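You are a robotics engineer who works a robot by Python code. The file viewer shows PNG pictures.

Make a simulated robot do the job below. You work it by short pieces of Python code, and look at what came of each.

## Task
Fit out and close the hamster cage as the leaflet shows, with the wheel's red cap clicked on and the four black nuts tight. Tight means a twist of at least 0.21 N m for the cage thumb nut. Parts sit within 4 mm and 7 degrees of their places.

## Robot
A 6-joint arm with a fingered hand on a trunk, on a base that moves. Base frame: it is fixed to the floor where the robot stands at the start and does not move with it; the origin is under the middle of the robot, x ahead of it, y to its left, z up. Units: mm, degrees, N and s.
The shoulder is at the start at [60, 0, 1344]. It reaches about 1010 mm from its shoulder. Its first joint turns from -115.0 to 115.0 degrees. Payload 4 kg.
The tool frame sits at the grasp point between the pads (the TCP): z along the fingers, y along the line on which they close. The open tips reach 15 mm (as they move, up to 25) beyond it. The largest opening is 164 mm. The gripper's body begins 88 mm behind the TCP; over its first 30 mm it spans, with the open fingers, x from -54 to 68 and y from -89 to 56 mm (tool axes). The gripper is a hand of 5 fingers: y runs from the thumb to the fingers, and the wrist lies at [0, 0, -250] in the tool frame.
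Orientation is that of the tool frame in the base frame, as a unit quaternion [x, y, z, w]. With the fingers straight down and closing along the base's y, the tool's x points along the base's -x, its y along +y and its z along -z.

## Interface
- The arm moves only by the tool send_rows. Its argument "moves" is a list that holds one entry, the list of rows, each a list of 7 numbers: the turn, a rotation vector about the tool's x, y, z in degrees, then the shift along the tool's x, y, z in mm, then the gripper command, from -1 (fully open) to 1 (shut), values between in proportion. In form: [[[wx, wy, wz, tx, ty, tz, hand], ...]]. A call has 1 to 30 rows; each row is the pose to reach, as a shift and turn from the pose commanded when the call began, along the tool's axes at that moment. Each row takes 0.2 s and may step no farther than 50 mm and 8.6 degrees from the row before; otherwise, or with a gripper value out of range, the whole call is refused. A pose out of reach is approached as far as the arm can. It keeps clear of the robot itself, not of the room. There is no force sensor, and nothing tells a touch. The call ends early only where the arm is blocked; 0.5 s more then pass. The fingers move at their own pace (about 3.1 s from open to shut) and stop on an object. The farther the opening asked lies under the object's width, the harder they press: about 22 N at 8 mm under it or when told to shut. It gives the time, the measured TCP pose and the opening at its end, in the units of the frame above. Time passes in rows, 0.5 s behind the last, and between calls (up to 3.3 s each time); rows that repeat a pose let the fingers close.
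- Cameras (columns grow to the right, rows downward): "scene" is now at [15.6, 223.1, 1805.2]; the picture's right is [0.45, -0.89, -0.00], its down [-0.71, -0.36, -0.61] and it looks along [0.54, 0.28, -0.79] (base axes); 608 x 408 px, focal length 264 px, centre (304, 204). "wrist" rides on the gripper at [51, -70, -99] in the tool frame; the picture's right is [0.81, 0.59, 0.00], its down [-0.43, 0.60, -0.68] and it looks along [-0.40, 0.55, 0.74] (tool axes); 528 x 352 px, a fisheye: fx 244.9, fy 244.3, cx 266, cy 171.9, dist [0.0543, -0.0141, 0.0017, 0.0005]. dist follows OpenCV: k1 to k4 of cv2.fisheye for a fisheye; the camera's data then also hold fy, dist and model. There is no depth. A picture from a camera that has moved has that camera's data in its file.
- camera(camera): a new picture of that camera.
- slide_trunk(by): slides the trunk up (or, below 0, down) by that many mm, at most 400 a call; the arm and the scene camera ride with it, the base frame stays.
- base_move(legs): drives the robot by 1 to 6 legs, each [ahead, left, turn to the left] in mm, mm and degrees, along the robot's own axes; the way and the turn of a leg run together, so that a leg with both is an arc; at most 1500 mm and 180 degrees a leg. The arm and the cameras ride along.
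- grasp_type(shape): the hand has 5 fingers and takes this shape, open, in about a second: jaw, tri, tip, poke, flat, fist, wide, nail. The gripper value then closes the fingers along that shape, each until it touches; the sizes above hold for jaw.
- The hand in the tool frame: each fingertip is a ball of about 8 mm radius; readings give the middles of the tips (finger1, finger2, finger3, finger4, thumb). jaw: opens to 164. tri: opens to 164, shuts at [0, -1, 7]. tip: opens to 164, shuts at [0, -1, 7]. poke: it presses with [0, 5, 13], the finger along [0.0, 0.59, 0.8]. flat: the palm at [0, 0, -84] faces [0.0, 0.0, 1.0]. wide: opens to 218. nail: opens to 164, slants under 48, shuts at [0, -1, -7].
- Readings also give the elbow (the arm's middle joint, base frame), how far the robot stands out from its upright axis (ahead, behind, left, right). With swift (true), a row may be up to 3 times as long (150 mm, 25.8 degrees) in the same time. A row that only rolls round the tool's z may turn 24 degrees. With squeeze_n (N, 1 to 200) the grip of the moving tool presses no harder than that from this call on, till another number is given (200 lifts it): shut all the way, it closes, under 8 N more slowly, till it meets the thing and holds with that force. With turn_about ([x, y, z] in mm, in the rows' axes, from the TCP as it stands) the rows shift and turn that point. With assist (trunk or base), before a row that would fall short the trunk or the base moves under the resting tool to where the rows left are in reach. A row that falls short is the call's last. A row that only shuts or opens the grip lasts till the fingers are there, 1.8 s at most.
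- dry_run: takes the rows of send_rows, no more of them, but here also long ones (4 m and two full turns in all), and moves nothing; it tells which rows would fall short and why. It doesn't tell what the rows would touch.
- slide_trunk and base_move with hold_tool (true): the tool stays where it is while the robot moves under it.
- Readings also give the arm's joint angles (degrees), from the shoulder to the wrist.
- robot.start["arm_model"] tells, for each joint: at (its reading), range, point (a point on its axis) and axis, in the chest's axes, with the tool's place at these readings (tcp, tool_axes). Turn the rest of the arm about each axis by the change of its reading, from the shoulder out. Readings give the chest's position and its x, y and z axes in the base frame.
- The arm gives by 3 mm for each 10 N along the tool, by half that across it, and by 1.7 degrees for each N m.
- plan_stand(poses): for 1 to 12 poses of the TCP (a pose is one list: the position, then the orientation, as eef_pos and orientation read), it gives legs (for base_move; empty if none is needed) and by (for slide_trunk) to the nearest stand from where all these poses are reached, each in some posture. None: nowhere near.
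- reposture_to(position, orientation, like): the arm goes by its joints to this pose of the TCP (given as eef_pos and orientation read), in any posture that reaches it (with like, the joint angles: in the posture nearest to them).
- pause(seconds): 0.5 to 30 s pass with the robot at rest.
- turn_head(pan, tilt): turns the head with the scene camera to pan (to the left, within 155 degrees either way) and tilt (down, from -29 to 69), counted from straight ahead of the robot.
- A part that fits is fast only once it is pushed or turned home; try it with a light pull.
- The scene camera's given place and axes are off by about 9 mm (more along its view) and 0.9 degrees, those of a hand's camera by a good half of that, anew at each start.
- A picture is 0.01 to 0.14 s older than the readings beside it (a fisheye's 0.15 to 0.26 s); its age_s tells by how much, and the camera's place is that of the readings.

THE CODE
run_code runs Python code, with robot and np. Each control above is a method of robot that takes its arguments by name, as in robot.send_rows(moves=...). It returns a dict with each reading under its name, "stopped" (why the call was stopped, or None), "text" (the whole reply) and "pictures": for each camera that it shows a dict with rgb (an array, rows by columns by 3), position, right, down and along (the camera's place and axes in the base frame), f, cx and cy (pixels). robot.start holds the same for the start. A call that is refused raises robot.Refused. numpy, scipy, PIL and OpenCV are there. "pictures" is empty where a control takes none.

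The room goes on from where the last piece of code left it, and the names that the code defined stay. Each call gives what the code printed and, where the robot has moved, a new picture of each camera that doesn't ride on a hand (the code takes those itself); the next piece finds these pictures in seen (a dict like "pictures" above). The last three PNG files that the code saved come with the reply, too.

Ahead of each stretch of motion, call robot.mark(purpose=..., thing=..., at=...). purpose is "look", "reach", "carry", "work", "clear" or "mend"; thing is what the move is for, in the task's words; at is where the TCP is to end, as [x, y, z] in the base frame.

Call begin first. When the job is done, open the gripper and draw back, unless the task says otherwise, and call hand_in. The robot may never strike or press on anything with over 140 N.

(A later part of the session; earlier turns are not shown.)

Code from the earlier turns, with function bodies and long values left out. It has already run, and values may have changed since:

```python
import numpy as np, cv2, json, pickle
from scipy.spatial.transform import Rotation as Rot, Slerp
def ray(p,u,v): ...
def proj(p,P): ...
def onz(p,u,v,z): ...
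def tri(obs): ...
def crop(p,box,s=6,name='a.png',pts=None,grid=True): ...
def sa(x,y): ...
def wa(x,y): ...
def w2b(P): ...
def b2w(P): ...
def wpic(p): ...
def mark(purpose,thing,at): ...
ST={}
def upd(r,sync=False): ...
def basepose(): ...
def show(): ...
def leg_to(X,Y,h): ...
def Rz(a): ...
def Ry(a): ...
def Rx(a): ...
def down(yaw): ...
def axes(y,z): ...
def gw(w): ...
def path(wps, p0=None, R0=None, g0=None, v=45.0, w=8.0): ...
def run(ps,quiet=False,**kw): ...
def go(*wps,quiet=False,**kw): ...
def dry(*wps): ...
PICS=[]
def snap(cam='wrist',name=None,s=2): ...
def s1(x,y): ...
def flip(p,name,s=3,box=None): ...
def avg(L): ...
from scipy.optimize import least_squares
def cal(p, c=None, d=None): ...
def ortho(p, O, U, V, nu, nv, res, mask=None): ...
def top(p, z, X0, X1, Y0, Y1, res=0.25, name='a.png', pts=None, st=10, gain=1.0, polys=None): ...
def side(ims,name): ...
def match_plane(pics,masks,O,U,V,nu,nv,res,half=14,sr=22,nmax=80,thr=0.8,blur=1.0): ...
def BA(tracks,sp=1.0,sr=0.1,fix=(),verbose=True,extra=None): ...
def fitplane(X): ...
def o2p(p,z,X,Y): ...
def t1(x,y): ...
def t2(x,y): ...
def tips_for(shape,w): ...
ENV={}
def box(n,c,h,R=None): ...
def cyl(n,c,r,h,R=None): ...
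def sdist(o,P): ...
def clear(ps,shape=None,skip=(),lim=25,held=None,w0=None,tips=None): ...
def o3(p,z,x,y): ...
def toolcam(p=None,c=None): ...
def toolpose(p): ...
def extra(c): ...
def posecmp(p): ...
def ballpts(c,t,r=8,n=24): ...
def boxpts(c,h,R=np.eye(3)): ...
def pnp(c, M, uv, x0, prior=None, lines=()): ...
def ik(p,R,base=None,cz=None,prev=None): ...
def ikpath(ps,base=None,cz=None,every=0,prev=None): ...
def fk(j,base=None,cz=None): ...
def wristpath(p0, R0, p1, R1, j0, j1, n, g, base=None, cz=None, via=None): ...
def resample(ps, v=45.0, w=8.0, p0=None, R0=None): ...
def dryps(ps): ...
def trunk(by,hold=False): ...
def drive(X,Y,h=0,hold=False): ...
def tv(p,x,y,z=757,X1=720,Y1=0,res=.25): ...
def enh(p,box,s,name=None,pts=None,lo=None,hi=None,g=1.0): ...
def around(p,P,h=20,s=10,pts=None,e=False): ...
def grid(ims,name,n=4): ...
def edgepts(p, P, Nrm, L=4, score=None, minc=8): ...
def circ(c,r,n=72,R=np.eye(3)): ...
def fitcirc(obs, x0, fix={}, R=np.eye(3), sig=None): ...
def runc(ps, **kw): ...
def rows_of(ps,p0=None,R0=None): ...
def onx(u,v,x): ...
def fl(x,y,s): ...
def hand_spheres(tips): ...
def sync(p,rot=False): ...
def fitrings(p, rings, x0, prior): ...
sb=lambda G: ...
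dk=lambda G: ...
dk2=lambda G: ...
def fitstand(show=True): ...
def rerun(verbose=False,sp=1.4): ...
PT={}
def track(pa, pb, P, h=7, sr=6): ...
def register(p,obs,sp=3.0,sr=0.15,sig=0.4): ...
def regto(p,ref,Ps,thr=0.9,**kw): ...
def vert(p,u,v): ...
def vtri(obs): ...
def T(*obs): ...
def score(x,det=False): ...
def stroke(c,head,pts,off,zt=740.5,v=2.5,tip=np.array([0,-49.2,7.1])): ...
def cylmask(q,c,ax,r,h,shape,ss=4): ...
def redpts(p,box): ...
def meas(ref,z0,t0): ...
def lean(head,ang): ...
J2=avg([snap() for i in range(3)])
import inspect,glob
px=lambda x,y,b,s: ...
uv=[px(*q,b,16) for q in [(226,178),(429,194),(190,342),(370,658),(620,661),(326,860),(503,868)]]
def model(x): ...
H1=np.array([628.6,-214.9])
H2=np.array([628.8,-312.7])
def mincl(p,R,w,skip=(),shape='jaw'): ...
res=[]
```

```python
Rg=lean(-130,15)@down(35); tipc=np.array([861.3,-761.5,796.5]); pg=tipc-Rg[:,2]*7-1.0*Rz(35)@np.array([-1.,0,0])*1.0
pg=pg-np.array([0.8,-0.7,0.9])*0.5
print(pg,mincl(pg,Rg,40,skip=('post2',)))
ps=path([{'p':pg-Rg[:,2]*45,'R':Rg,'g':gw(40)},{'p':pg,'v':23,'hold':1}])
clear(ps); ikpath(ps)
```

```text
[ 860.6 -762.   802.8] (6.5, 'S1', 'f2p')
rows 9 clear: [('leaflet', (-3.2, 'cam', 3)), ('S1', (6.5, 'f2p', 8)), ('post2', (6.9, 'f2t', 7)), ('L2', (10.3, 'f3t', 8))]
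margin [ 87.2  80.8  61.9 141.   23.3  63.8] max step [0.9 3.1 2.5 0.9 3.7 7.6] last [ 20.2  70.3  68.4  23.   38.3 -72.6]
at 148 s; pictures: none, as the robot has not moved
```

```python
Ra=lean(-105,16)@down(72); Rb=lean(-122,15)@down(48)
ps=path([{'p':[858,-790,885],'R':Ra,'g':gw(40)},{'p':[857,-772,846],'R':Rb},{'p':pg-Rg[:,2]*24,'R':Rg},{'p':pg,'v':25,'hold':1}])
clear(ps,lim=35); ikpath(ps)
for k,(p,R,g) in enumerate(ps): print(k,p,mincl(p,R,40))
```

```text
rows 9 clear: [('S1', (6.5, 'f2p', 8)), ('post2', (6.9, 'f2t', 7)), ('L2', (10.3, 'f3t', 8)), ('leaflet', (13.3, 'cam', 3)), ('S2', (26.2, 'f2p', 4)), ('L1', (28.4, 'f3p', 8)), ('prop2', (31.1, 'cam', 8))]
margin [ 87.7  82.4  60.2 141.   22.8  61.3] max step [1.1 3.3 2.6 0.9 3.8 7.6] last [ 20.2  70.3  68.4  23.   38.3 -72.6]
0 [ 855.  -801.   907.5] (30.4, 'L2', 'f3t')
1 [ 858. -790.  885.] (14.8, 'L2', 'f3m')
2 [ 857.7 -784.   872. ] (12.3, 'L2', 'f3m')
3 [ 857.3 -778.   859. ] (12.5, 'L2', 'f3p')
4 [ 857. -772.  846.] (12.6, 'L2', 'f3m')
5 [ 856.8 -769.4  836. ] (12.3, 'S1', 'f2p')
6 [ 856.6 -766.7  826. ] (11.0, 'S1', 'f2p')
7 [ 860.6 -762.   802.8] (6.5, 'S1', 'f2p')
8 [ 860.6 -762.   802.8] (6.5, 'S1', 'f2p')
at 148 s; pictures: none, as the robot has not moved
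```

```python
mark('reach','blue post',pg)
runc(ps)
J3=snap(); posecmp(J3)
c=cal(J3); flip(J3,'a.png',2.5)
pts=proj(c,model([861.3,-761.5,34.8,65.5,16]))
u,v=pts.mean(0).astype(int); crop(J3,(u-60,max(0,v-70),u+60,max(0,v-70)+140),7,'b.png',pts=pts)
```

```text
t 150.6 p [ 860.9 -761.9  803.5] cmd [ 860.6 -762.   802.8] rot err [-0.2  0.  -0. ] w 39.0 J [20.1, 68.9, 0.0, 70.8, 23.7, 37.2, -73.2] base [ 156.3 -594.6    0.4] chest z 1238.7 stopped None
wrist pic 171
171 true [ 860.  -761.8  803.2] -cmd [-0.5  0.2  0.4] -read [-0.8  0.1 -0.3] rot-cmd [-0.  -0.1 -0. ]
at 151 s; pictures: scene, a.png, b.png
```

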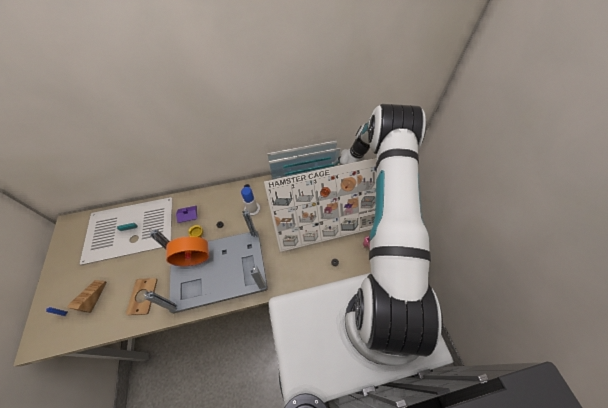

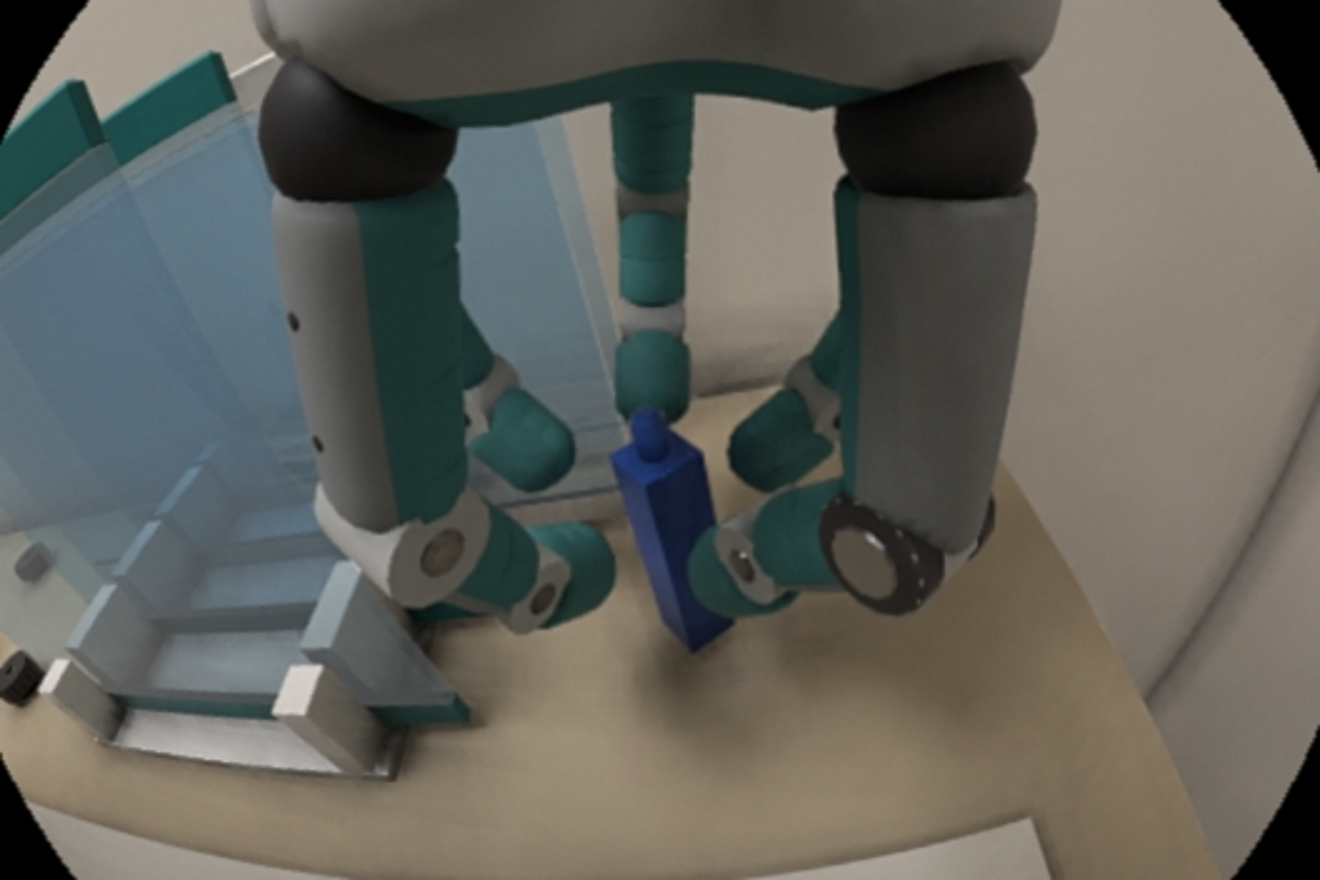

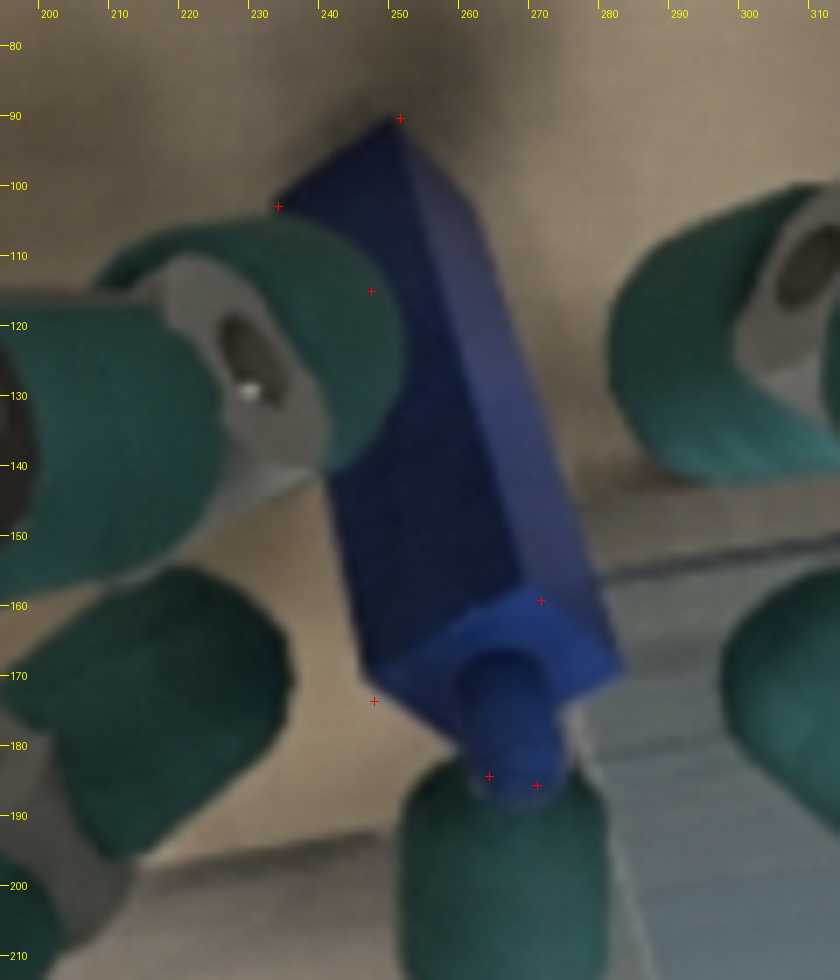

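```python
J3b=snap(); posecmp(J3b); print(np.abs(J3b['rgb'].astype(float)-J3['rgb']).mean())
b=(u-60,max(0,v-70)); print(b)
uv3=[px(*q,b,7) for q in [(394,115),(268,207),(478,210),(523,587),(361,679),(627,669),(520,780)]]
def model3(x):
    X,Y,yaw,H,w=x; R=Rz(yaw); h=w/2
    M=np.array([[-h,h,0],[-h,-h,0],[h,h,0],[-h,h,H],[-h,-h,H],[h,h,H],[0,0,H+8]])
    return M@R.T+[X,Y,740.5]
c=cal(J3)
s=least_squares(lambda x:(proj(c,model3(x))-uv3).ravel(),[862,-762,35,66,16]); print(s.x,s.fun)
print(np.round(T((J2,*uv[4]),(J3,*uv3[3])),1),T((J2,*uv[1]),(J3,*uv3[0])),T((J2,*uv[3]),(J3,*uv3[4])))
t,R=toolpose(J3); print('post in tool',R.T@(np.array([s.x[0],s.x[1],796.5])-t))
```

```text
wrist pic 172
172 true [ 860.  -761.8  803.2] -cmd [-0.5  0.2  0.4] -read [-0.8  0.1 -0.3] rot-cmd [-0.  -0.1 -0. ]
4.3155740645087235
(np.int64(195), np.int64(74))
[ 860.9 -762.6   34.2   64.4   15.8] [-0.4  0.3  0.2 -0.4  0.  -0.1  0.3  0.2 -0.2  1.3  0.3  1.1 -0.3 -2.5]
[849.2, -760.5, 805.4] err 0.5
[850.1, -759.6, 740.6] err 0.7
[859.4, -772.8, 804.0] err 1.0
[ 849.2 -760.5  805.4] [ 850.1 -759.6  740.6] [ 859.4 -772.8  804. ]
post in tool [-1.6 -1.4  6.4]
at 151 s; pictures: none, as the robot has not moved
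```

```python
go({'p':ST['cp']+ST['cR']@np.array([-1.2,0,0.5]),'g':1.0,'hold':2},squeeze_n=8)
print(ST['r']['fingertips'])
J4=snap(); posecmp(J4)
crop(J4,(195,74,315,214),7,'b.png',pts=proj(cal(J4),model3(s.x)))
```

```text
t 151.6 p [ 860.9 -762.6  803.4] cmd [ 861.3 -762.8  802.2] rot err [-0.2  0.  -0. ] w 13.1 J [20.2, 69.0, 0.0, 70.7, 23.7, 37.2, -73.3] base [ 156.3 -594.6    0.4] chest z 1238.7 stopped None
[[15.1, -4.9, 7.4], [10.9, 13.7, 8.2], [-11.6, 15.2, 6.9], [-17.5, -4.5, 7.4], [0.3, -15.1, 8.1]]
wrist pic 173
173 true [ 861.5 -763.7  802.7] -cmd [ 0.1 -0.8  0.4] -read [ 0.6 -1.1 -0.7] rot-cmd [-0.1  0.  -0. ]
at 152 s; pictures: scene, b.png
```

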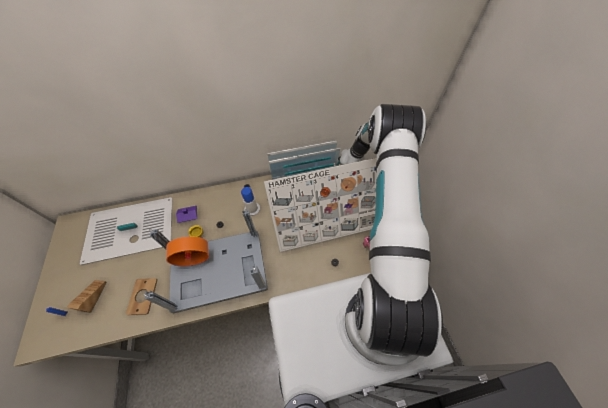

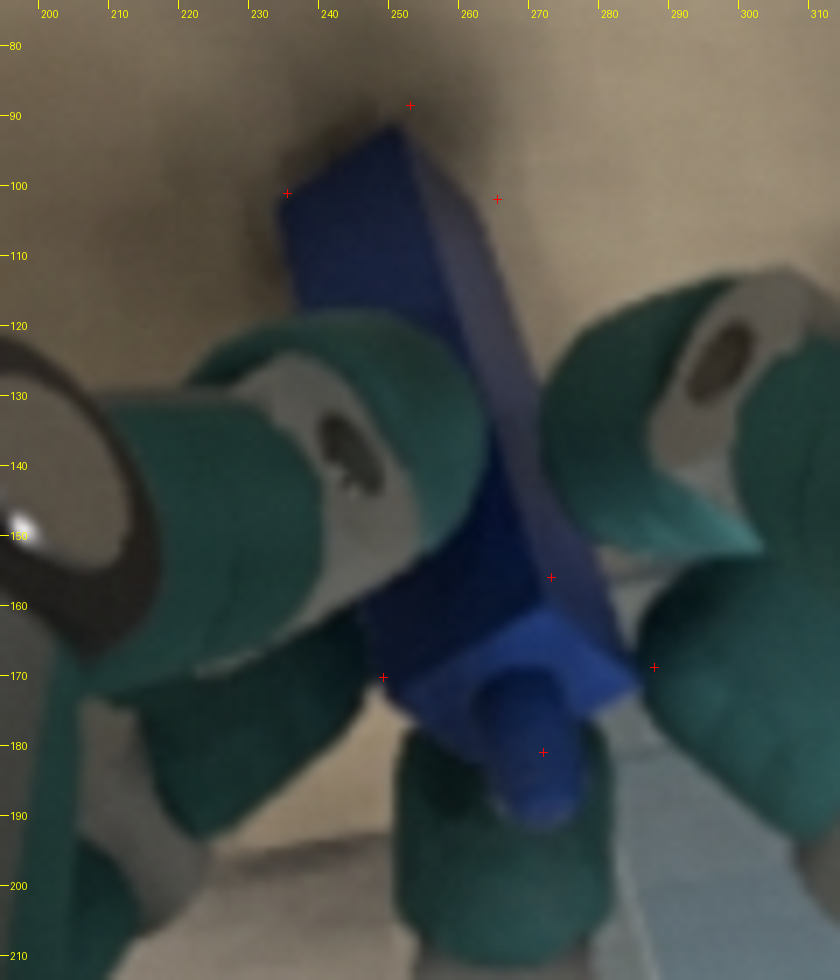

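```python
from scipy.interpolate import CubicSpline, PchipInterpolator
def spline(wps,g=None,v=45.,w=8.0,p0=None,R0=None):
    # smooth path through waypoints (p,R[,g])
    p0=ST['cp'] if p0 is None else p0; R0=ST['cR'] if R0 is None else R0; g=ST['g'] if g is None else g
    P=np.array([p0]+[np.array(q[0],float) for q in wps]); Rs=[R0]; G=[g]
    for q in wps:
        Rs.append(Rs[-1] if len(q)<2 or q[1] is None else q[1]); G.append(G[-1] if len(q)<3 else q[2])
    t=np.r_[0,np.cumsum(np.maximum(np.linalg.norm(np.diff(P,axis=0),axis=1),5))]
    f=PchipInterpolator(t,P); sl=Slerp(t,Rot.from_matrix(Rs)); ts=np.linspace(0,t[-1],300)[1:]
    dense=[(f(x),sl(x).as_matrix(),G[min(np.searchsorted(t,x-1e-9),len(G)-1)]) for x in ts]
    return resample(dense,v,w,p0,R0)
open('lib11.py','w').write(inspect.getsource(spline))
def heldpts(P,r,t=None,R=None):
    t=ST['cp'] if t is None else t; R=ST['cR'] if R is None else R
    return np.c_[(np.array(P,float)-t)@R,np.full(len(P),r)]
held=heldpts([[860.9,-762.6,z] for z in np.arange(748,806,10)],11)
del ENV['post2']
Rp=Rz(55.8)@Rg; off=Rz(55.8)@(ST['cp']-np.array([860.9,-762.6,740.5]))   # TCP relative to the post's foot
pa=np.array([*H1,760.5+14])+off; print(off,pa)
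ps=spline([(ST['cp']+[-2,-3,26],Rg),([857,-772,848],Rb),([858,-790,887],Ra),([855,-800,960],lean(-100,16)@down(82)),([848,-720,1012],None),([820,-480,1022],lean(-85,15)@down(88)),([745,-330,1022],Rp),([655,-245,985],Rp),(pa+[0,-8,70],Rp),(pa,Rp)])
ps=ps+[ps[-1]]
clear(ps,held=held,w0=14,tips=np.array(ST['r']['fingertips']),lim=30); ikpath(ps);
```

```text
[ 0.4  0.2 61.7] [ 629.  -214.7  836.2]
rows 26 clear: [('wheel', (7.0, 'f2m', 25)), ('floor', (12.0, 'held', 24)), ('leaflet', (12.2, 'cam', 2)), ('L2', (13.5, 'f3p', 2)), ('S1', (15.1, 'f2p', 0)), ('pBR', (27.8, 'palm', 25)), ('table', (28.2, 'held', 0)), ('S2', (29.9, 'f2p', 2))]
margin [ 76.1  53.8  44.4 131.5  18.5  57.6] max step [4.1 6.  5.1 3.  4.6 7.5] last [-35.9  54.1  97.4  32.5  26.8 -83.5]
at 152 s; pictures: none, as the robot has not moved
```

```python
mark('carry','blue post',pa-[0,0,26])
runc(ps)
K1=snap(); posecmp(K1); print(ST['r']['fingertips'])
flip(K1,'a.png',2.5)
def holepts(H,h=8.75,z=760.5): return np.array([[H[0]+a*h,H[1]+b*h,z] for a,b in((-1,-1),(-1,1),(1,1),(1,-1))])
crop(K1,(195,54,315,214),7,'b.png',pts=proj(cal(K1),holepts(H1)))
```

```text
t 157.7 p [ 629.4 -217.4  833.3] cmd [ 629.  -214.7  836.2] rot err [-0.2  0.   0. ] w 11.5 J [-36.3, 53.6, 0.0, 98.6, 33.4, 26.1, -84.0] base [ 156.3 -594.6    0.4] chest z 1238.6 stopped None
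wrist pic 174
174 true [ 628.1 -216.5  834.7] -cmd [-0.9 -1.8 -1.5] -read [-1.3  0.9  1.4] rot-cmd [-0.1 -0.  -0.2]
[[11.3, -4.0, 7.1], [9.4, 12.4, 7.8], [-9.3, 12.1, 7.0], [-14.1, -4.5, 7.2], [-0.4, -14.0, 6.4]]
at 158 s; pictures: scene, a.png, b.png
```

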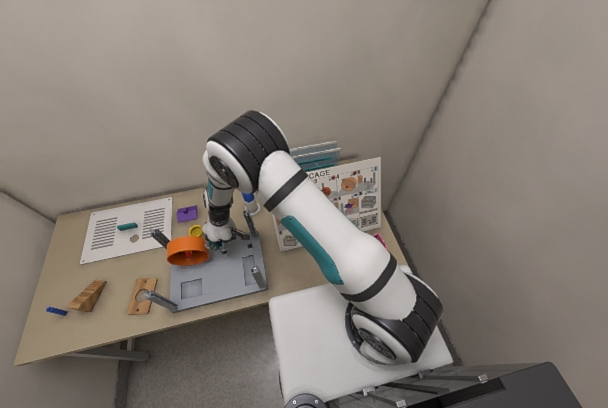

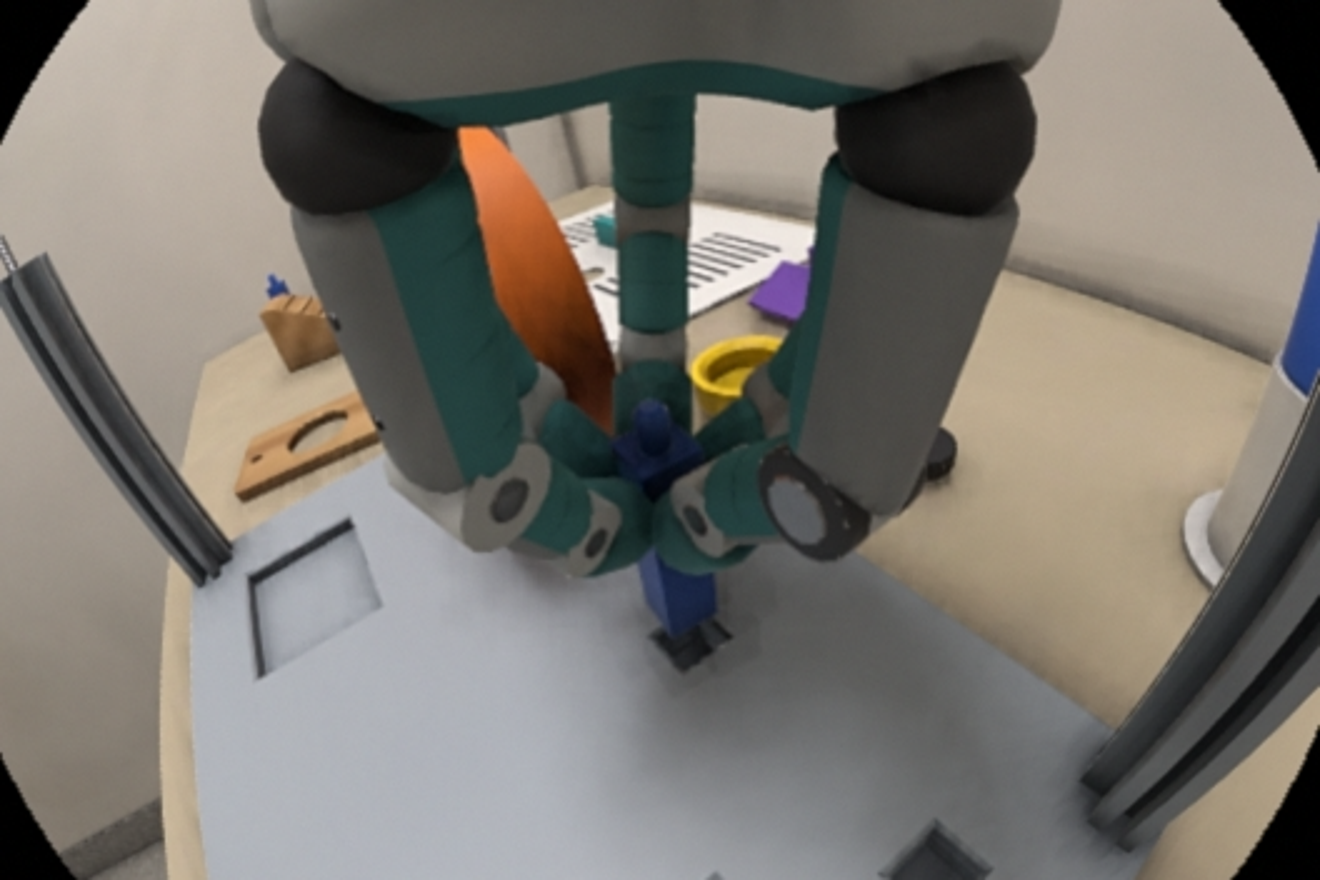

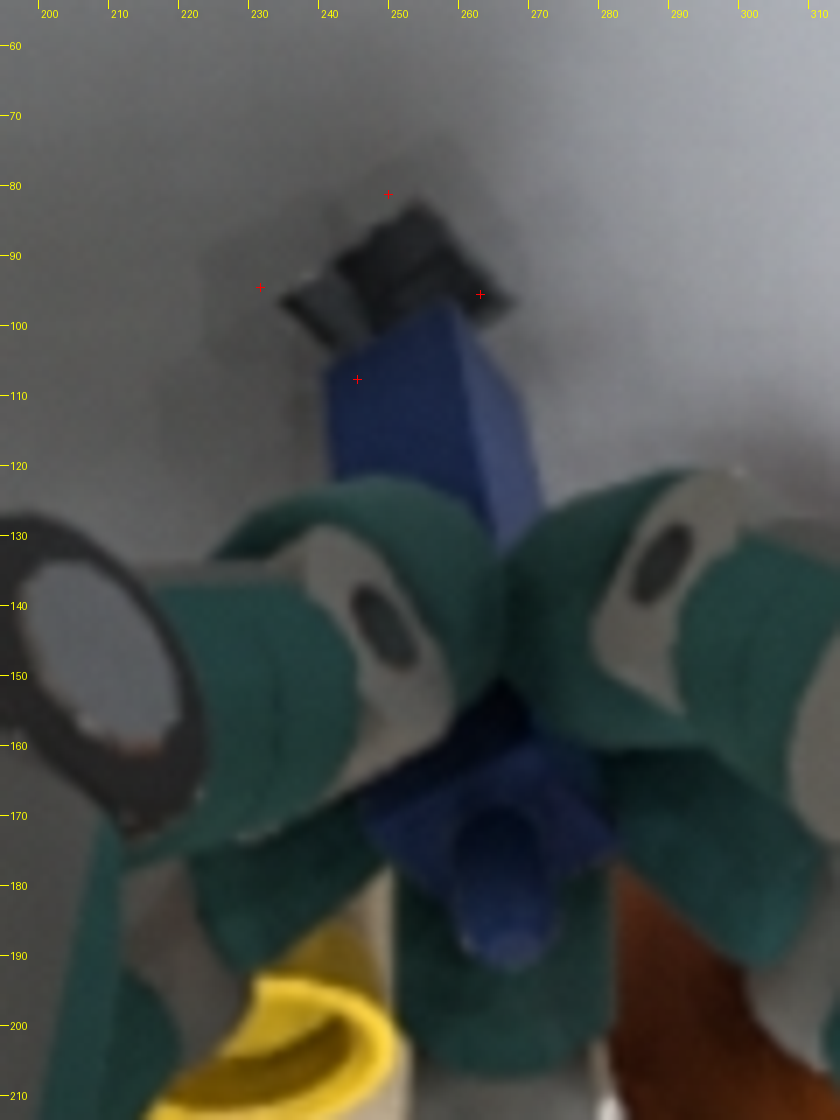

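```python
K1a=avg([snap() for i in range(5)]); posecmp(K1a)
side([enh(K1a,(225,70,285,135),12),enh(K1a,(235,140,295,205),12,hi=110)],'a.png')
```

```text
wrist pic 175
wrist pic 176
wrist pic 177
wrist pic 178
wrist pic 179
175 true [ 628.1 -216.5  834.7] -cmd [-0.9 -1.8 -1.5] -read [-1.3  0.9  1.4] rot-cmd [-0.1 -0.  -0.2]
at 158 s; pictures: a.png
```

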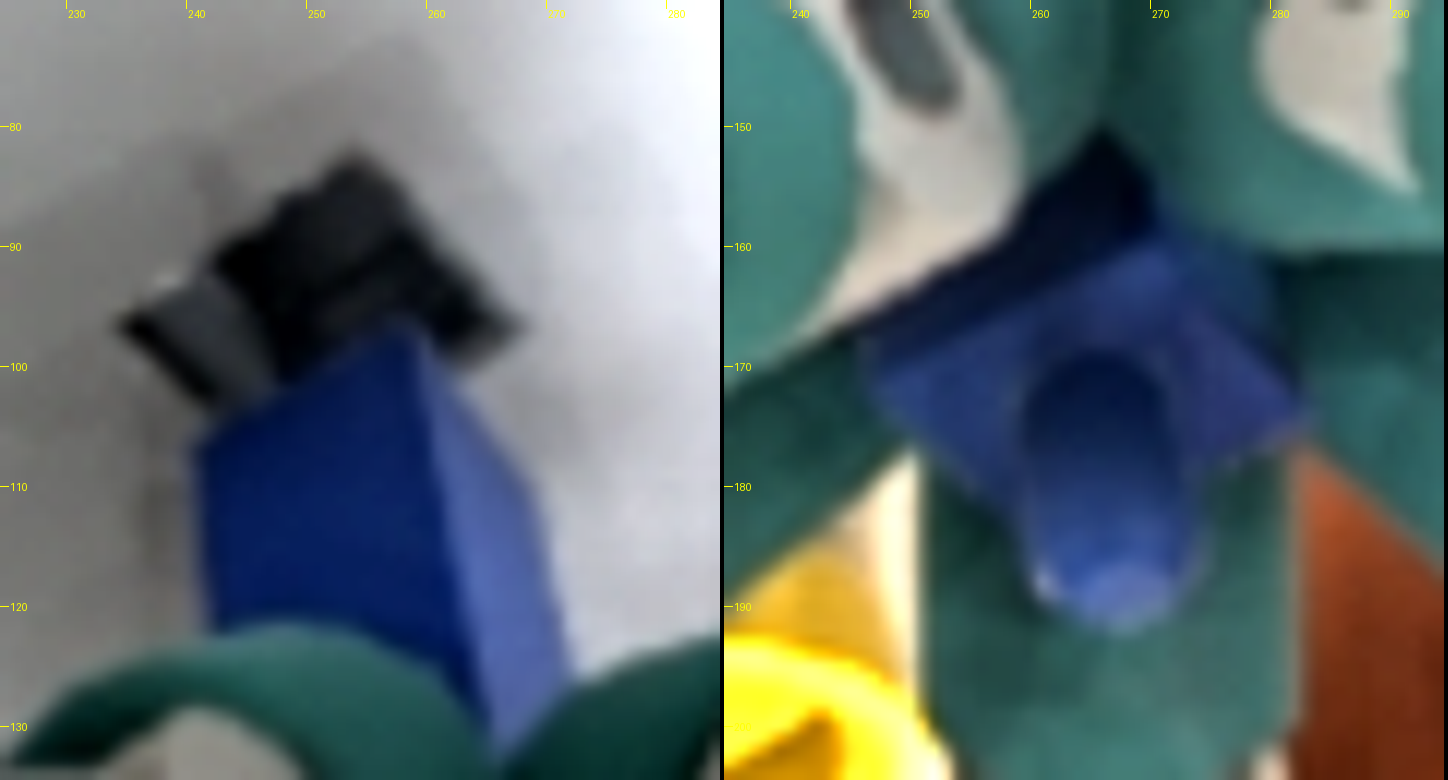

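```python
def postM(H=64.5,pin=10,h=8): return np.array([[-h,h,0],[-h,-h,0],[h,h,0],[-h,h,H],[-h,-h,H],[h,h,H],[0,0,H+pin]])
print(T((J2,*uv[6]),(J3,*px(520,788,(195,74),7))))
uvk=[px(*q,(225,70),12) for q in[(408,312),(190,445),(535,485)]]+[px(q[0]-724,q[1],(235,140),12) for q in[(1168,232),(858,380),(1318,420),(1125,595)]]
hk=[px(*q,(225,70),12) for q in[(357,146),(112,325),(530,327)]]
register(K1a,[([H1[0]-9.3,H1[1]-9.3,760.5],hk[0]),([H1[0]+9.3,H1[1]-9.3,760.5],hk[1]),([H1[0]-9.3,H1[1]+9.3,760.5],hk[2])],sp=2)
c=cal(K1a)
print([onz(c,*q,760.5) for q in hk])
M=postM()@Rz(90).T
Rk,tk=pnp(c,M,uvk,[0,0,0,629,-215,773])
Rk,tk=pnp(c,M,uvk,[0,0,0,629,-215,773.],prior=[9,9,9,9,9,1.5])
print('grip point',tk+Rk@[0,0,56], 'in tool', toolpose(K1a)[1].T@(tk+Rk@[0,0,56]-toolpose(K1a)[0]))
```

```text
[861.0, -762.3, 815.7] err 1.3
[ 861.  -762.3  815.7]
d [-0.02, -0.01, -0.04, 2.36, -0.71, -3.67] res [0.07, 0.73, 0.64]
175 true [ 630.5 -217.2  831.1] -cmd [ 1.5 -2.6 -5.2] -read [ 1.1  0.1 -2.2] rot-cmd [-0.1 -0.  -0.2]
[array([ 619.3, -224.2,  760.5]), array([ 638.5, -224.1,  760.5]), array([ 618.8, -205.6,  760.5])]
pose [   5.37    1.77   -5.04  630.25 -211.1   770.29] +- [0.48 0.3  0.83 0.37 0.77 1.03] res [ 0.  -0.1 -0.5 -0.5  0.3  0.5 -0.3  0.5 -0.1  0.6  0.6  0.5 -0.  -1.5]
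pose [   5.7     1.6    -5.03  630.   -211.7   771.16] +- [0.42 0.28 0.82 0.33 0.64 0.84] res [ 0.  -0.2 -0.6 -0.5  0.4  0.6 -0.3  0.3 -0.3  0.6  0.8  0.7 -0.  -1.3  0.3  0.1 -0.3  0.1  0.2 -0.6]
grip point [ 631.3 -217.3  826.9] in tool [-1.  -1.1  4. ]
at 158 s; pictures: none, as the robot has not moved
```

```python
K1a['d']=np.zeros(6); c=cal(K1a)
hp=np.array([onz(c,*q,760.5) for q in hk]); print(hp,'centre',(hp[1]+hp[2])/2)
Rk,tk=pnp(c,M,uvk,[0,0,0,629,-215,773.],prior=[9,9,9,9,9,1.0])
t,R=toolpose(K1a); print('grip in tool',R.T@(tk+Rk@[0,0,56]-t))
for z in(772,773,774,775):
    f=np.array([onz(c,*q,z+dz) for q,dz in zip(uvk[:3],(Rk@M[:3].T)[2])]); print(z,(f[1]+f[2])/2,np.linalg.norm(f[0]-f[1]),np.linalg.norm(f[0]-f[2]),np.degrees(np.arctan2(*(f[1]-f[0])[1::-1])),np.degrees(np.arctan2(*(f[2]-f[0])[1::-1])))
top(K1a,760.5,470,700,-350,-30,0.4,'a.png',pts=[H1,H2,PT['rc'] if isinstance(PT,dict) else [590.7,-277]],st=20)
```

```text
[[ 617.7 -221.2  760.5]
 [ 637.4 -221.1  760.5]
 [ 617.2 -202.2  760.5]] centre [ 627.3 -211.6  760.5]
pose [   5.18    1.88   -4.94  627.94 -209.96  773.49] +- [0.39 0.27 0.83 0.31 0.57 0.72] res [ 0.  -0.1 -0.4 -0.5  0.2  0.5 -0.4  0.6  0.1  0.6  0.5  0.5 -0.1 -1.6  0.3  0.1 -0.3 -0.1  0.3  0.2]
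grip in tool [-1.8 -0.   5.6]
772 [ 628.4 -208.8  772. ] 16.15146782369729 15.606999718644019 -2.9107366955335015 85.3697252912621
773 [ 628.1 -209.6  773. ] 16.04305629460198 15.493956013544858 -2.9009995019327857 85.37702285573152
774 [ 627.8 -210.3  774. ] 15.934646212955071 15.380919549490557 -2.891129636863835 85.38442860085517
775 [ 627.5 -211.   775. ] 15.826237608501616 15.267890487309206 -2.8811243708069436 85.39194494988337
at 158 s; pictures: a.png
```

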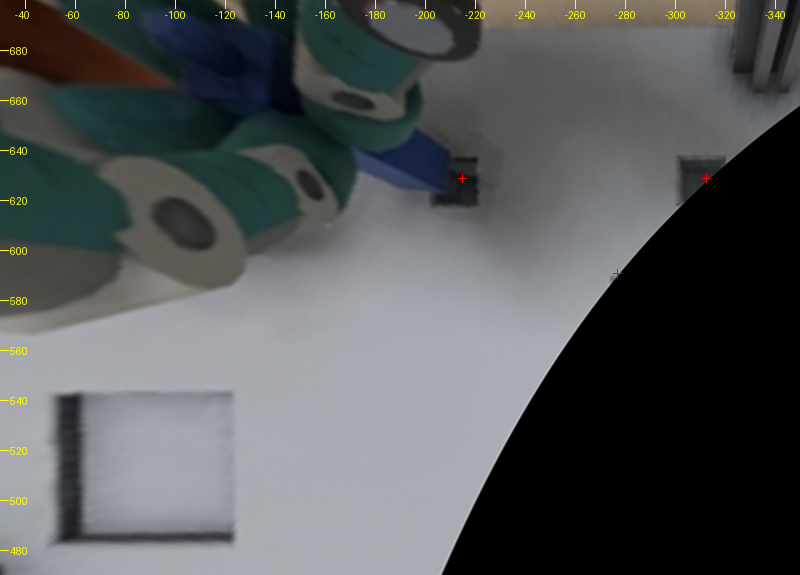

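```python
def about(P,D,shift,p=None,R=None):
    p=ST['cp'] if p is None else p; R=ST['cR'] if R is None else R
    return P+D@(p-P)+np.array(shift,float),D@R
footc=ST['cp']+(tk-t)
p1,R1=about(footc,Rx(-1.8)@Ry(-1.5)@Rz(4.5),[-1.1,-2.6,-9])
tp=np.array(ST['r']['fingertips'])
clear([(p1+[1,-2,-2.5],R1,1),(p1+[1,-2,-12],R1,1)],tips=tp)
go({'p':p1,'R':R1,'n':2,'hold':1})
K2=avg([snap() for i in range(4)]); posecmp(K2)
side([enh(K2,(225,75,285,140),12),enh(K2,(235,140,295,205),12,hi=110)],'a.png')
```

```text
rows 2 clear: [('wheel', (2.6, 'f3m', 1))]
t 158.6 p [ 627.6 -216.5  827. ] cmd [ 626.8 -215.3  827.4] rot err [ 0.  -0.2 -0. ] w 11.4 J [-37.3, 54.6, 0.0, 97.7, 28.5, 25.6, -83.3] base [ 156.4 -594.6    0.4] chest z 1238.6 stopped None
wrist pic 180
wrist pic 181
wrist pic 182
wrist pic 183
180 true [ 627.3 -217.1  826.5] -cmd [ 0.4 -1.8 -0.9] -read [-0.3 -0.7 -0.5] rot-cmd [-0.  -0.2 -0. ]
at 159 s; pictures: scene, a.png
```

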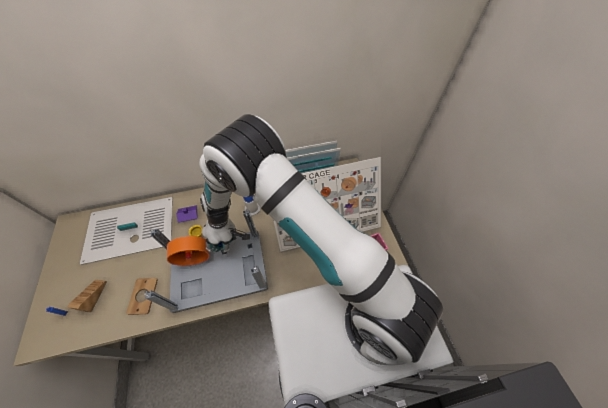

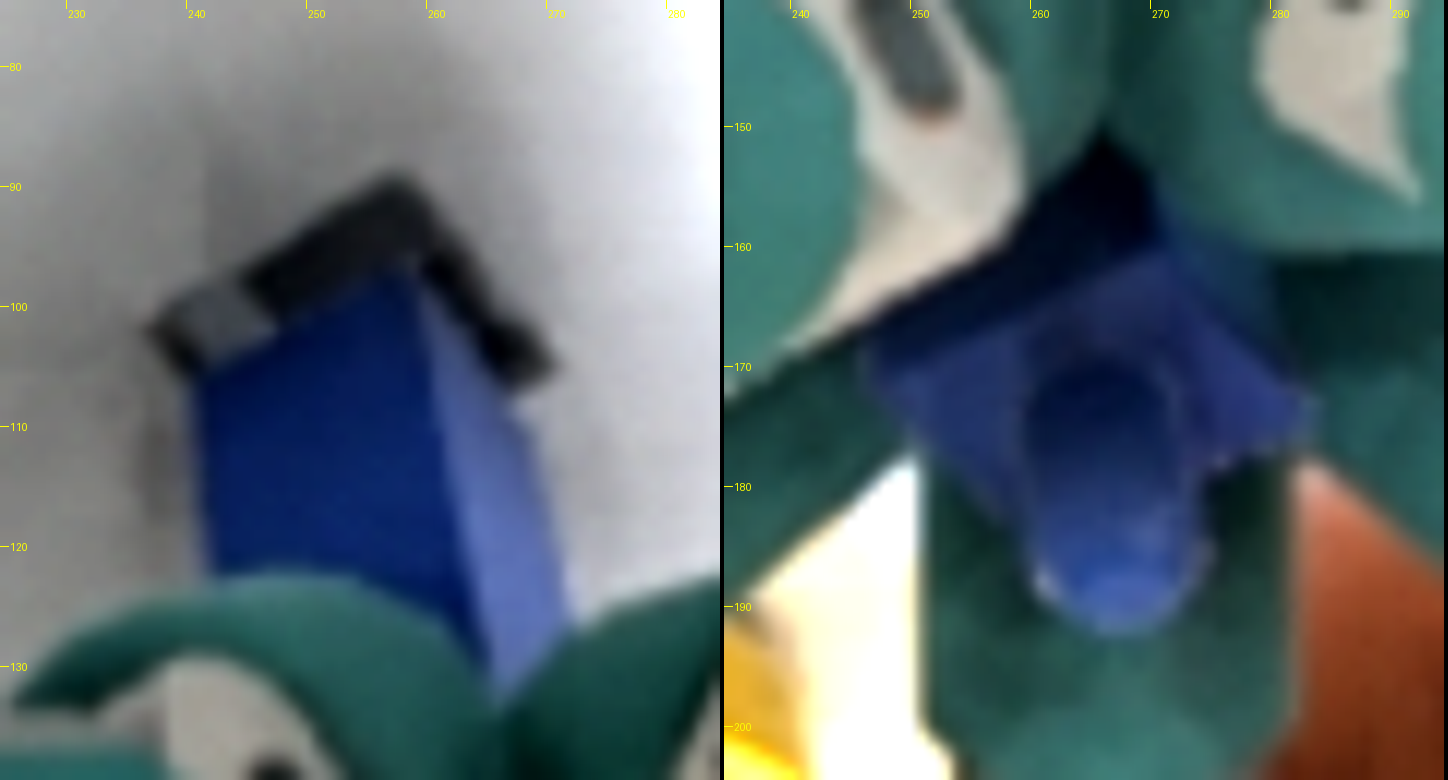

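```python
c=cal(K2); t2,R2_=toolpose(K2)
hk2=[px(*q,(225,75),12) for q in[(400,170),(142,328),(560,370)]]
foot=t2+R2_@(R.T@(tk-t)); print('foot',foot,np.degrees(Rot.from_matrix(R2_@R.T@Rk).as_rotvec()))
for z in(760.5,761.5):
    hp=np.array([onz(c,*q,z) for q in hk2]); print(hp.round(1).tolist(),'centre',(hp[1]+hp[2])/2)
print(T((K1a,*hk[0]),(K2,*hk2[0])))
```

```text
foot [ 628.4 -212.5  765.1] [ 3.4  0.4 -0.2]
[[618.6, -223.1, 760.5], [637.6, -222.8, 760.5], [618.0, -204.0, 760.5]] centre [ 627.8 -213.4  760.5]
[[618.4, -223.8, 761.5], [637.3, -223.4, 761.5], [617.8, -204.8, 761.5]] centre [ 627.5 -214.1  761.5]
[632.7, -181.5, 693.5] err 0.2
[ 632.7 -181.5  693.5]
at 159 s; pictures: none, as the robot has not moved
```

```python
p0=ST['cp'].copy()
go({'p':p0+[-0.7,-1.1,-3]},{'p':p0+[-0.7,-1.1,-13],'v':5,'hold':1})
K3=avg([snap() for i in range(3)]); posecmp(K3)
side([enh(K3,(225,75,285,140),12),enh(K3,(235,140,295,205),12,hi=110)],'a.png')
```

```text
t 159.6 p [ 625.3 -216.7  813.9] cmd [ 626.1 -216.4  814.4] rot err [ 0.  -0.1 -0.1] w 11.4 J [-37.4, 56.2, 0.0, 97.1, 29.4, 24.7, -84.2] base [ 156.3 -594.6    0.4] chest z 1238.7 stopped None
wrist pic 184
wrist pic 185
wrist pic 186
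184 true [ 625.9 -216.5  813.7] -cmd [-0.2 -0.1 -0.7] -read [ 0.6  0.3 -0.2] rot-cmd [-0.1 -0.2 -0.1]
at 160 s; pictures: scene, a.png
```

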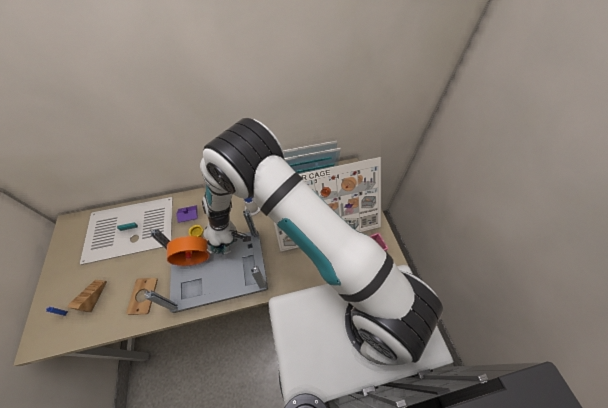

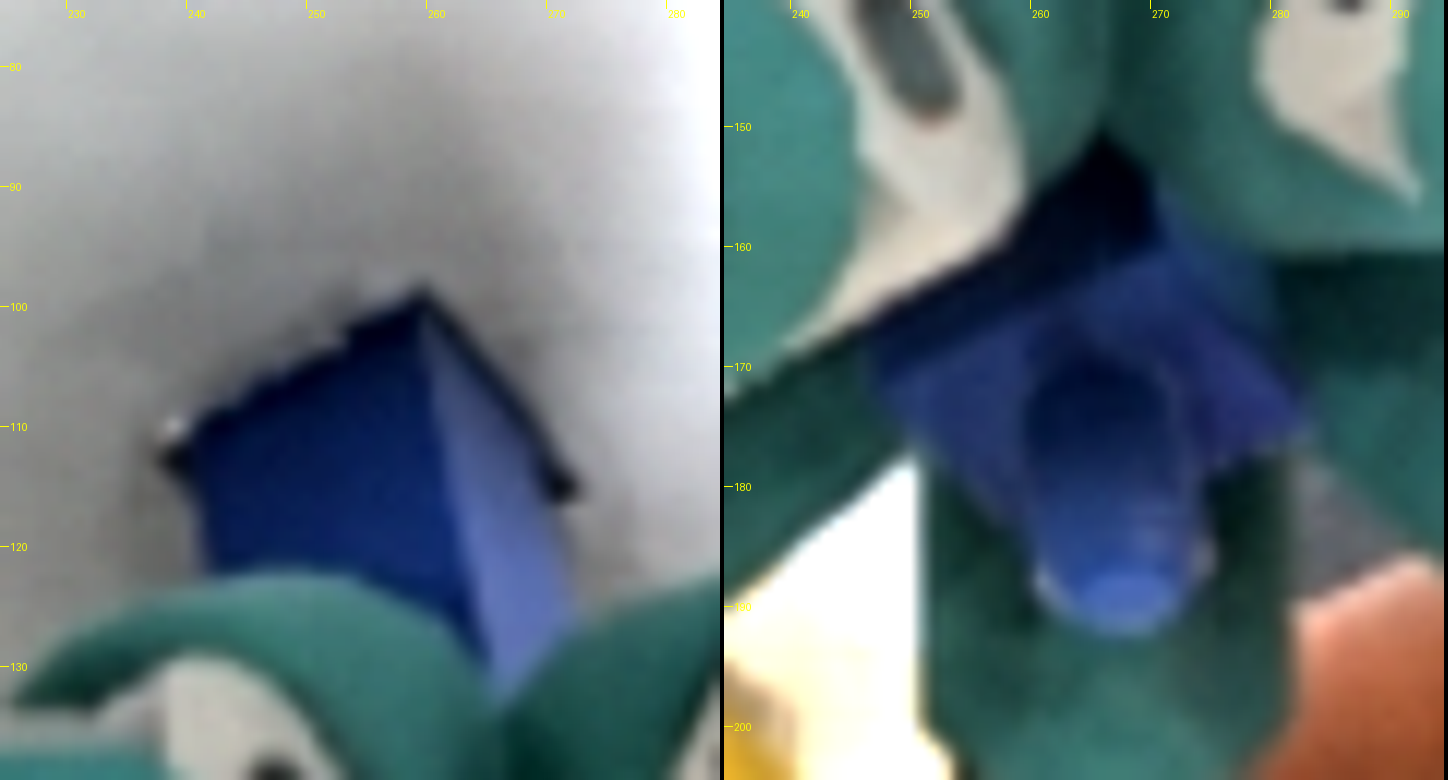

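```python
p0=ST['cp'].copy()
go({'p':p0+[0.3,0.6,-6.5],'v':3.5,'hold':1})
K4=snap(); posecmp(K4)
mark('clear','blue post',p0+[0,-30,130])
go({'g':gw(27),'hold':1})
K5=avg([snap() for i in range(3)]); posecmp(K5)
side([enh(K4,(225,85,295,205),7),enh(K5,(225,85,295,205),7)],'a.png')
```

```text
t 160.3 p [ 625.1 -216.7  808. ] cmd [ 626.4 -215.8  807.9] rot err [-0.1 -0.1 -0. ] w 11.1 J [-37.3, 57.1, 0.0, 96.5, 29.7, 24.5, -84.7] base [ 156.3 -594.6    0.4] chest z 1238.7 stopped None
wrist pic 187
187 true [ 626.1 -215.8  808.8] -cmd [-0.3 -0.   0.9] -read [1.1 0.9 0.8] rot-cmd [ 0.  -0.1 -0.1]
t 161.8 p [ 625.6 -216.8  807.7] cmd [ 626.4 -215.8  807.9] rot err [-0.1 -0.2 -0.2] w 28.2 J [-37.3, 57.1, 0.0, 96.5, 29.8, 24.4, -84.7] base [ 156.3 -594.6    0.4] chest z 1238.7 stopped None
wrist pic 188
wrist pic 189
wrist pic 190
188 true [ 626.7 -215.9  808.5] -cmd [ 0.3 -0.1  0.6] -read [1.1 0.9 0.8] rot-cmd [ 0.  -0.1 -0.2]
at 162 s; pictures: scene, a.png
```

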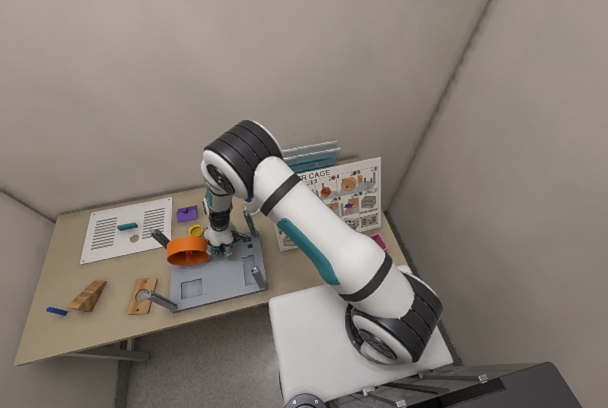

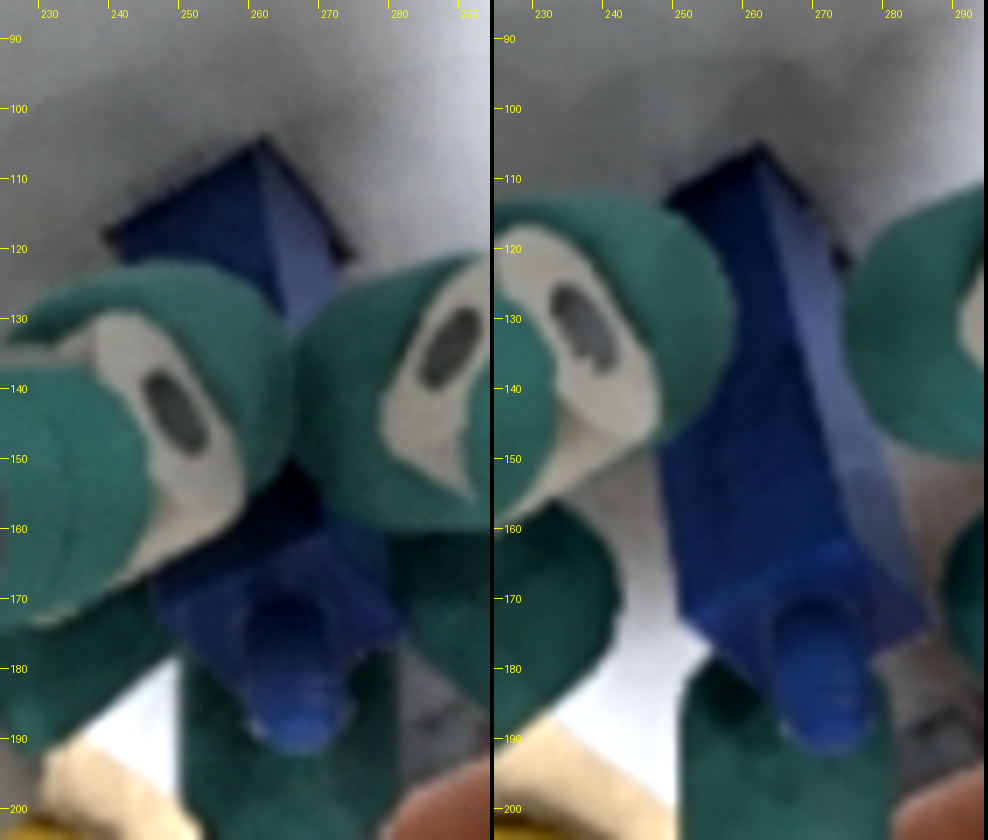

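```python
c=cal(K5); b=(225,85)
uv5=[px(q[0]-494,q[1],b,7) for q in[(846,534),(679,617),(933,633),(831,735)]]
M=postM(pin=10.8)@Rz(90).T
pnp(c,M[3:],uv5,[0,0,0,628,-214,747.],prior=[.3,.3,2,1,1,9])
sc=[p for p in PICS if p['cam']=='scene']
print([(p['id'],p['position'].round().tolist()) for p in sc])
P1=np.array([536.2,343.1,780])
cand=[]
for p in PICS:
    if p['cam']!='wrist': continue
    u,v=proj(cal(p),P1); d=np.linalg.norm(p['position']-P1)
    if 0<u<528 and 0<v<352: cand.append((round(d),p['id'],round(u),round(v)))
print(sorted(cand)[:40])
```

```text
pose [  -0.13   -0.06   -0.91  627.27 -212.61  746.33] +- [0.29 0.28 0.97 0.45 0.81 0.68] res [ 0.5 -0.1 -1.   0.3  0.3 -0.2  0.  -0.1 -0.2 -0.1 -0.2 -0.4  0.7 -0. ]
[(0, [54.0, -132.0, 1798.0]), (6, [54.0, -134.0, 1798.0]), (15, [54.0, -132.0, 1798.0]), (16, [54.0, -132.0, 1798.0]), (17, [54.0, -132.0, 1798.0]), (18, [54.0, -132.0, 1798.0]), (19, [54.0, -132.0, 1798.0]), (20, [54.0, -132.0, 1798.0]), (23, [54.0, -132.0, 1798.0]), (35, [53.0, -132.0, 1478.0]), (36, [53.0, -132.0, 1478.0]), (37, [53.0, -132.0, 1478.0]), (38, [53.0, -132.0, 1478.0]), (79, [142.0, -130.0, 1477.0]), (80, [142.0, -130.0, 1477.0]), (81, [142.0, -130.0, 1477.0]), (114, [-121.0, -128.0, 1478.0]), (115, [-121.0, -128.0, 1478.0]), (116, [-121.0, -128.0, 1478.0]), (117, [-121.0, -128.0, 1478.0])]
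[(518, 94, 78, 333), (518, 95, 78, 333), (518, 96, 78, 333), (521, 85, 84, 311), (521, 86, 84, 311), (521, 87, 84, 311), (521, 88, 83, 317), (521, 89, 83, 317), (521, 90, 83, 317), (521, 91, 82, 316), (521, 92, 81, 321), (521, 93, 81, 321), (521, 142, 81, 324), (521, 143, 82, 324), (521, 156, 82, 324), (521, 157, 83, 324), (522, 97, 83, 313), (522, 98, 83, 313), (522, 99, 83, 313), (522, 146, 81, 326), (522, 147, 83, 326), (522, 148, 82, 321), (522, 149, 83, 321), (523, 136, 82, 317), (523, 137, 82, 317), (523, 138, 82, 317), (523, 144, 81, 325), (523, 145, 83, 325), (523, 152, 82, 328), (523, 153, 83, 328), (523, 154, 81, 328), (523, 155, 83, 328), (523, 158, 82, 323), (523, 159, 82, 323), (524, 133, 87, 304), (524, 134, 87, 304), (524, 135, 87, 304), (524, 139, 83, 320), (524, 140, 83, 320), (524, 141, 83, 320)]
at 162 s; pictures: none, as the robot has not moved
```

```python
box('postA',[628.6,-214.9,779],[8,8,32.5]); cyl('pinA',[628.6,-214.9,816],3.2,5.5)
p0=ST['cp'].copy()
Rq=lean(-90,17)@down(10)
ps=spline([(p0+[0,-2,28],None),(p0+[-4,-18,85],None,gw(46)),([595,-240,955],lean(-85,16)@down(60)),([560,-240,988],Rq)])
clear(ps,lim=30); ikpath(ps)
runc(ps)
mark('reach','blue post',[536,343,803])
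drive(130,-55,0)
L1=snap(); posecmp(L1); flip(L1,'a.png',2.5)
```

```text
rows 13 clear: [('wheel', (8.9, 'f3m', 0)), ('pinA', (21.3, 'f4t', 0)), ('postA', (25.0, 'f4t', 0)), ('pBR', (26.6, 'f5p', 1))]
margin [ 73.2  43.5  26.4 133.1  51.3  89.8] max step [0.9 6.4 4.2 1.8 2.1 8.4] last [-38.8  25.5 120.6  30.8  26.2   2.3]
t 164.7 p [ 559.  -241.   986.8] cmd [ 560. -240.  988.] rot err [-0.3  0.1 -0.2] w 45.6 J [-39.4, 25.1, 0.0, 121.1, 30.4, 26.1, 3.4] base [ 156.3 -594.6    0.4] chest z 1238.9 stopped None
t 168.4 p [534.8 301.4 988.9] cmd [534.8 301.4 988.9] rot err [0. 0. 0.] w 45.6 J [-39.3, 25.0, 0.0, 121.1, 30.4, 26.2, 3.0] base [134.4 -53.7   0.2] chest z 1238.6 stopped None
wrist pic 191
191 true [534.3 298.6 988.6] -cmd [-0.5 -2.8 -0.3] -read [-0.5 -2.8 -0.3] rot-cmd [ 0.1  0.1 -0.1]
at 168 s; pictures: scene, a.png
```

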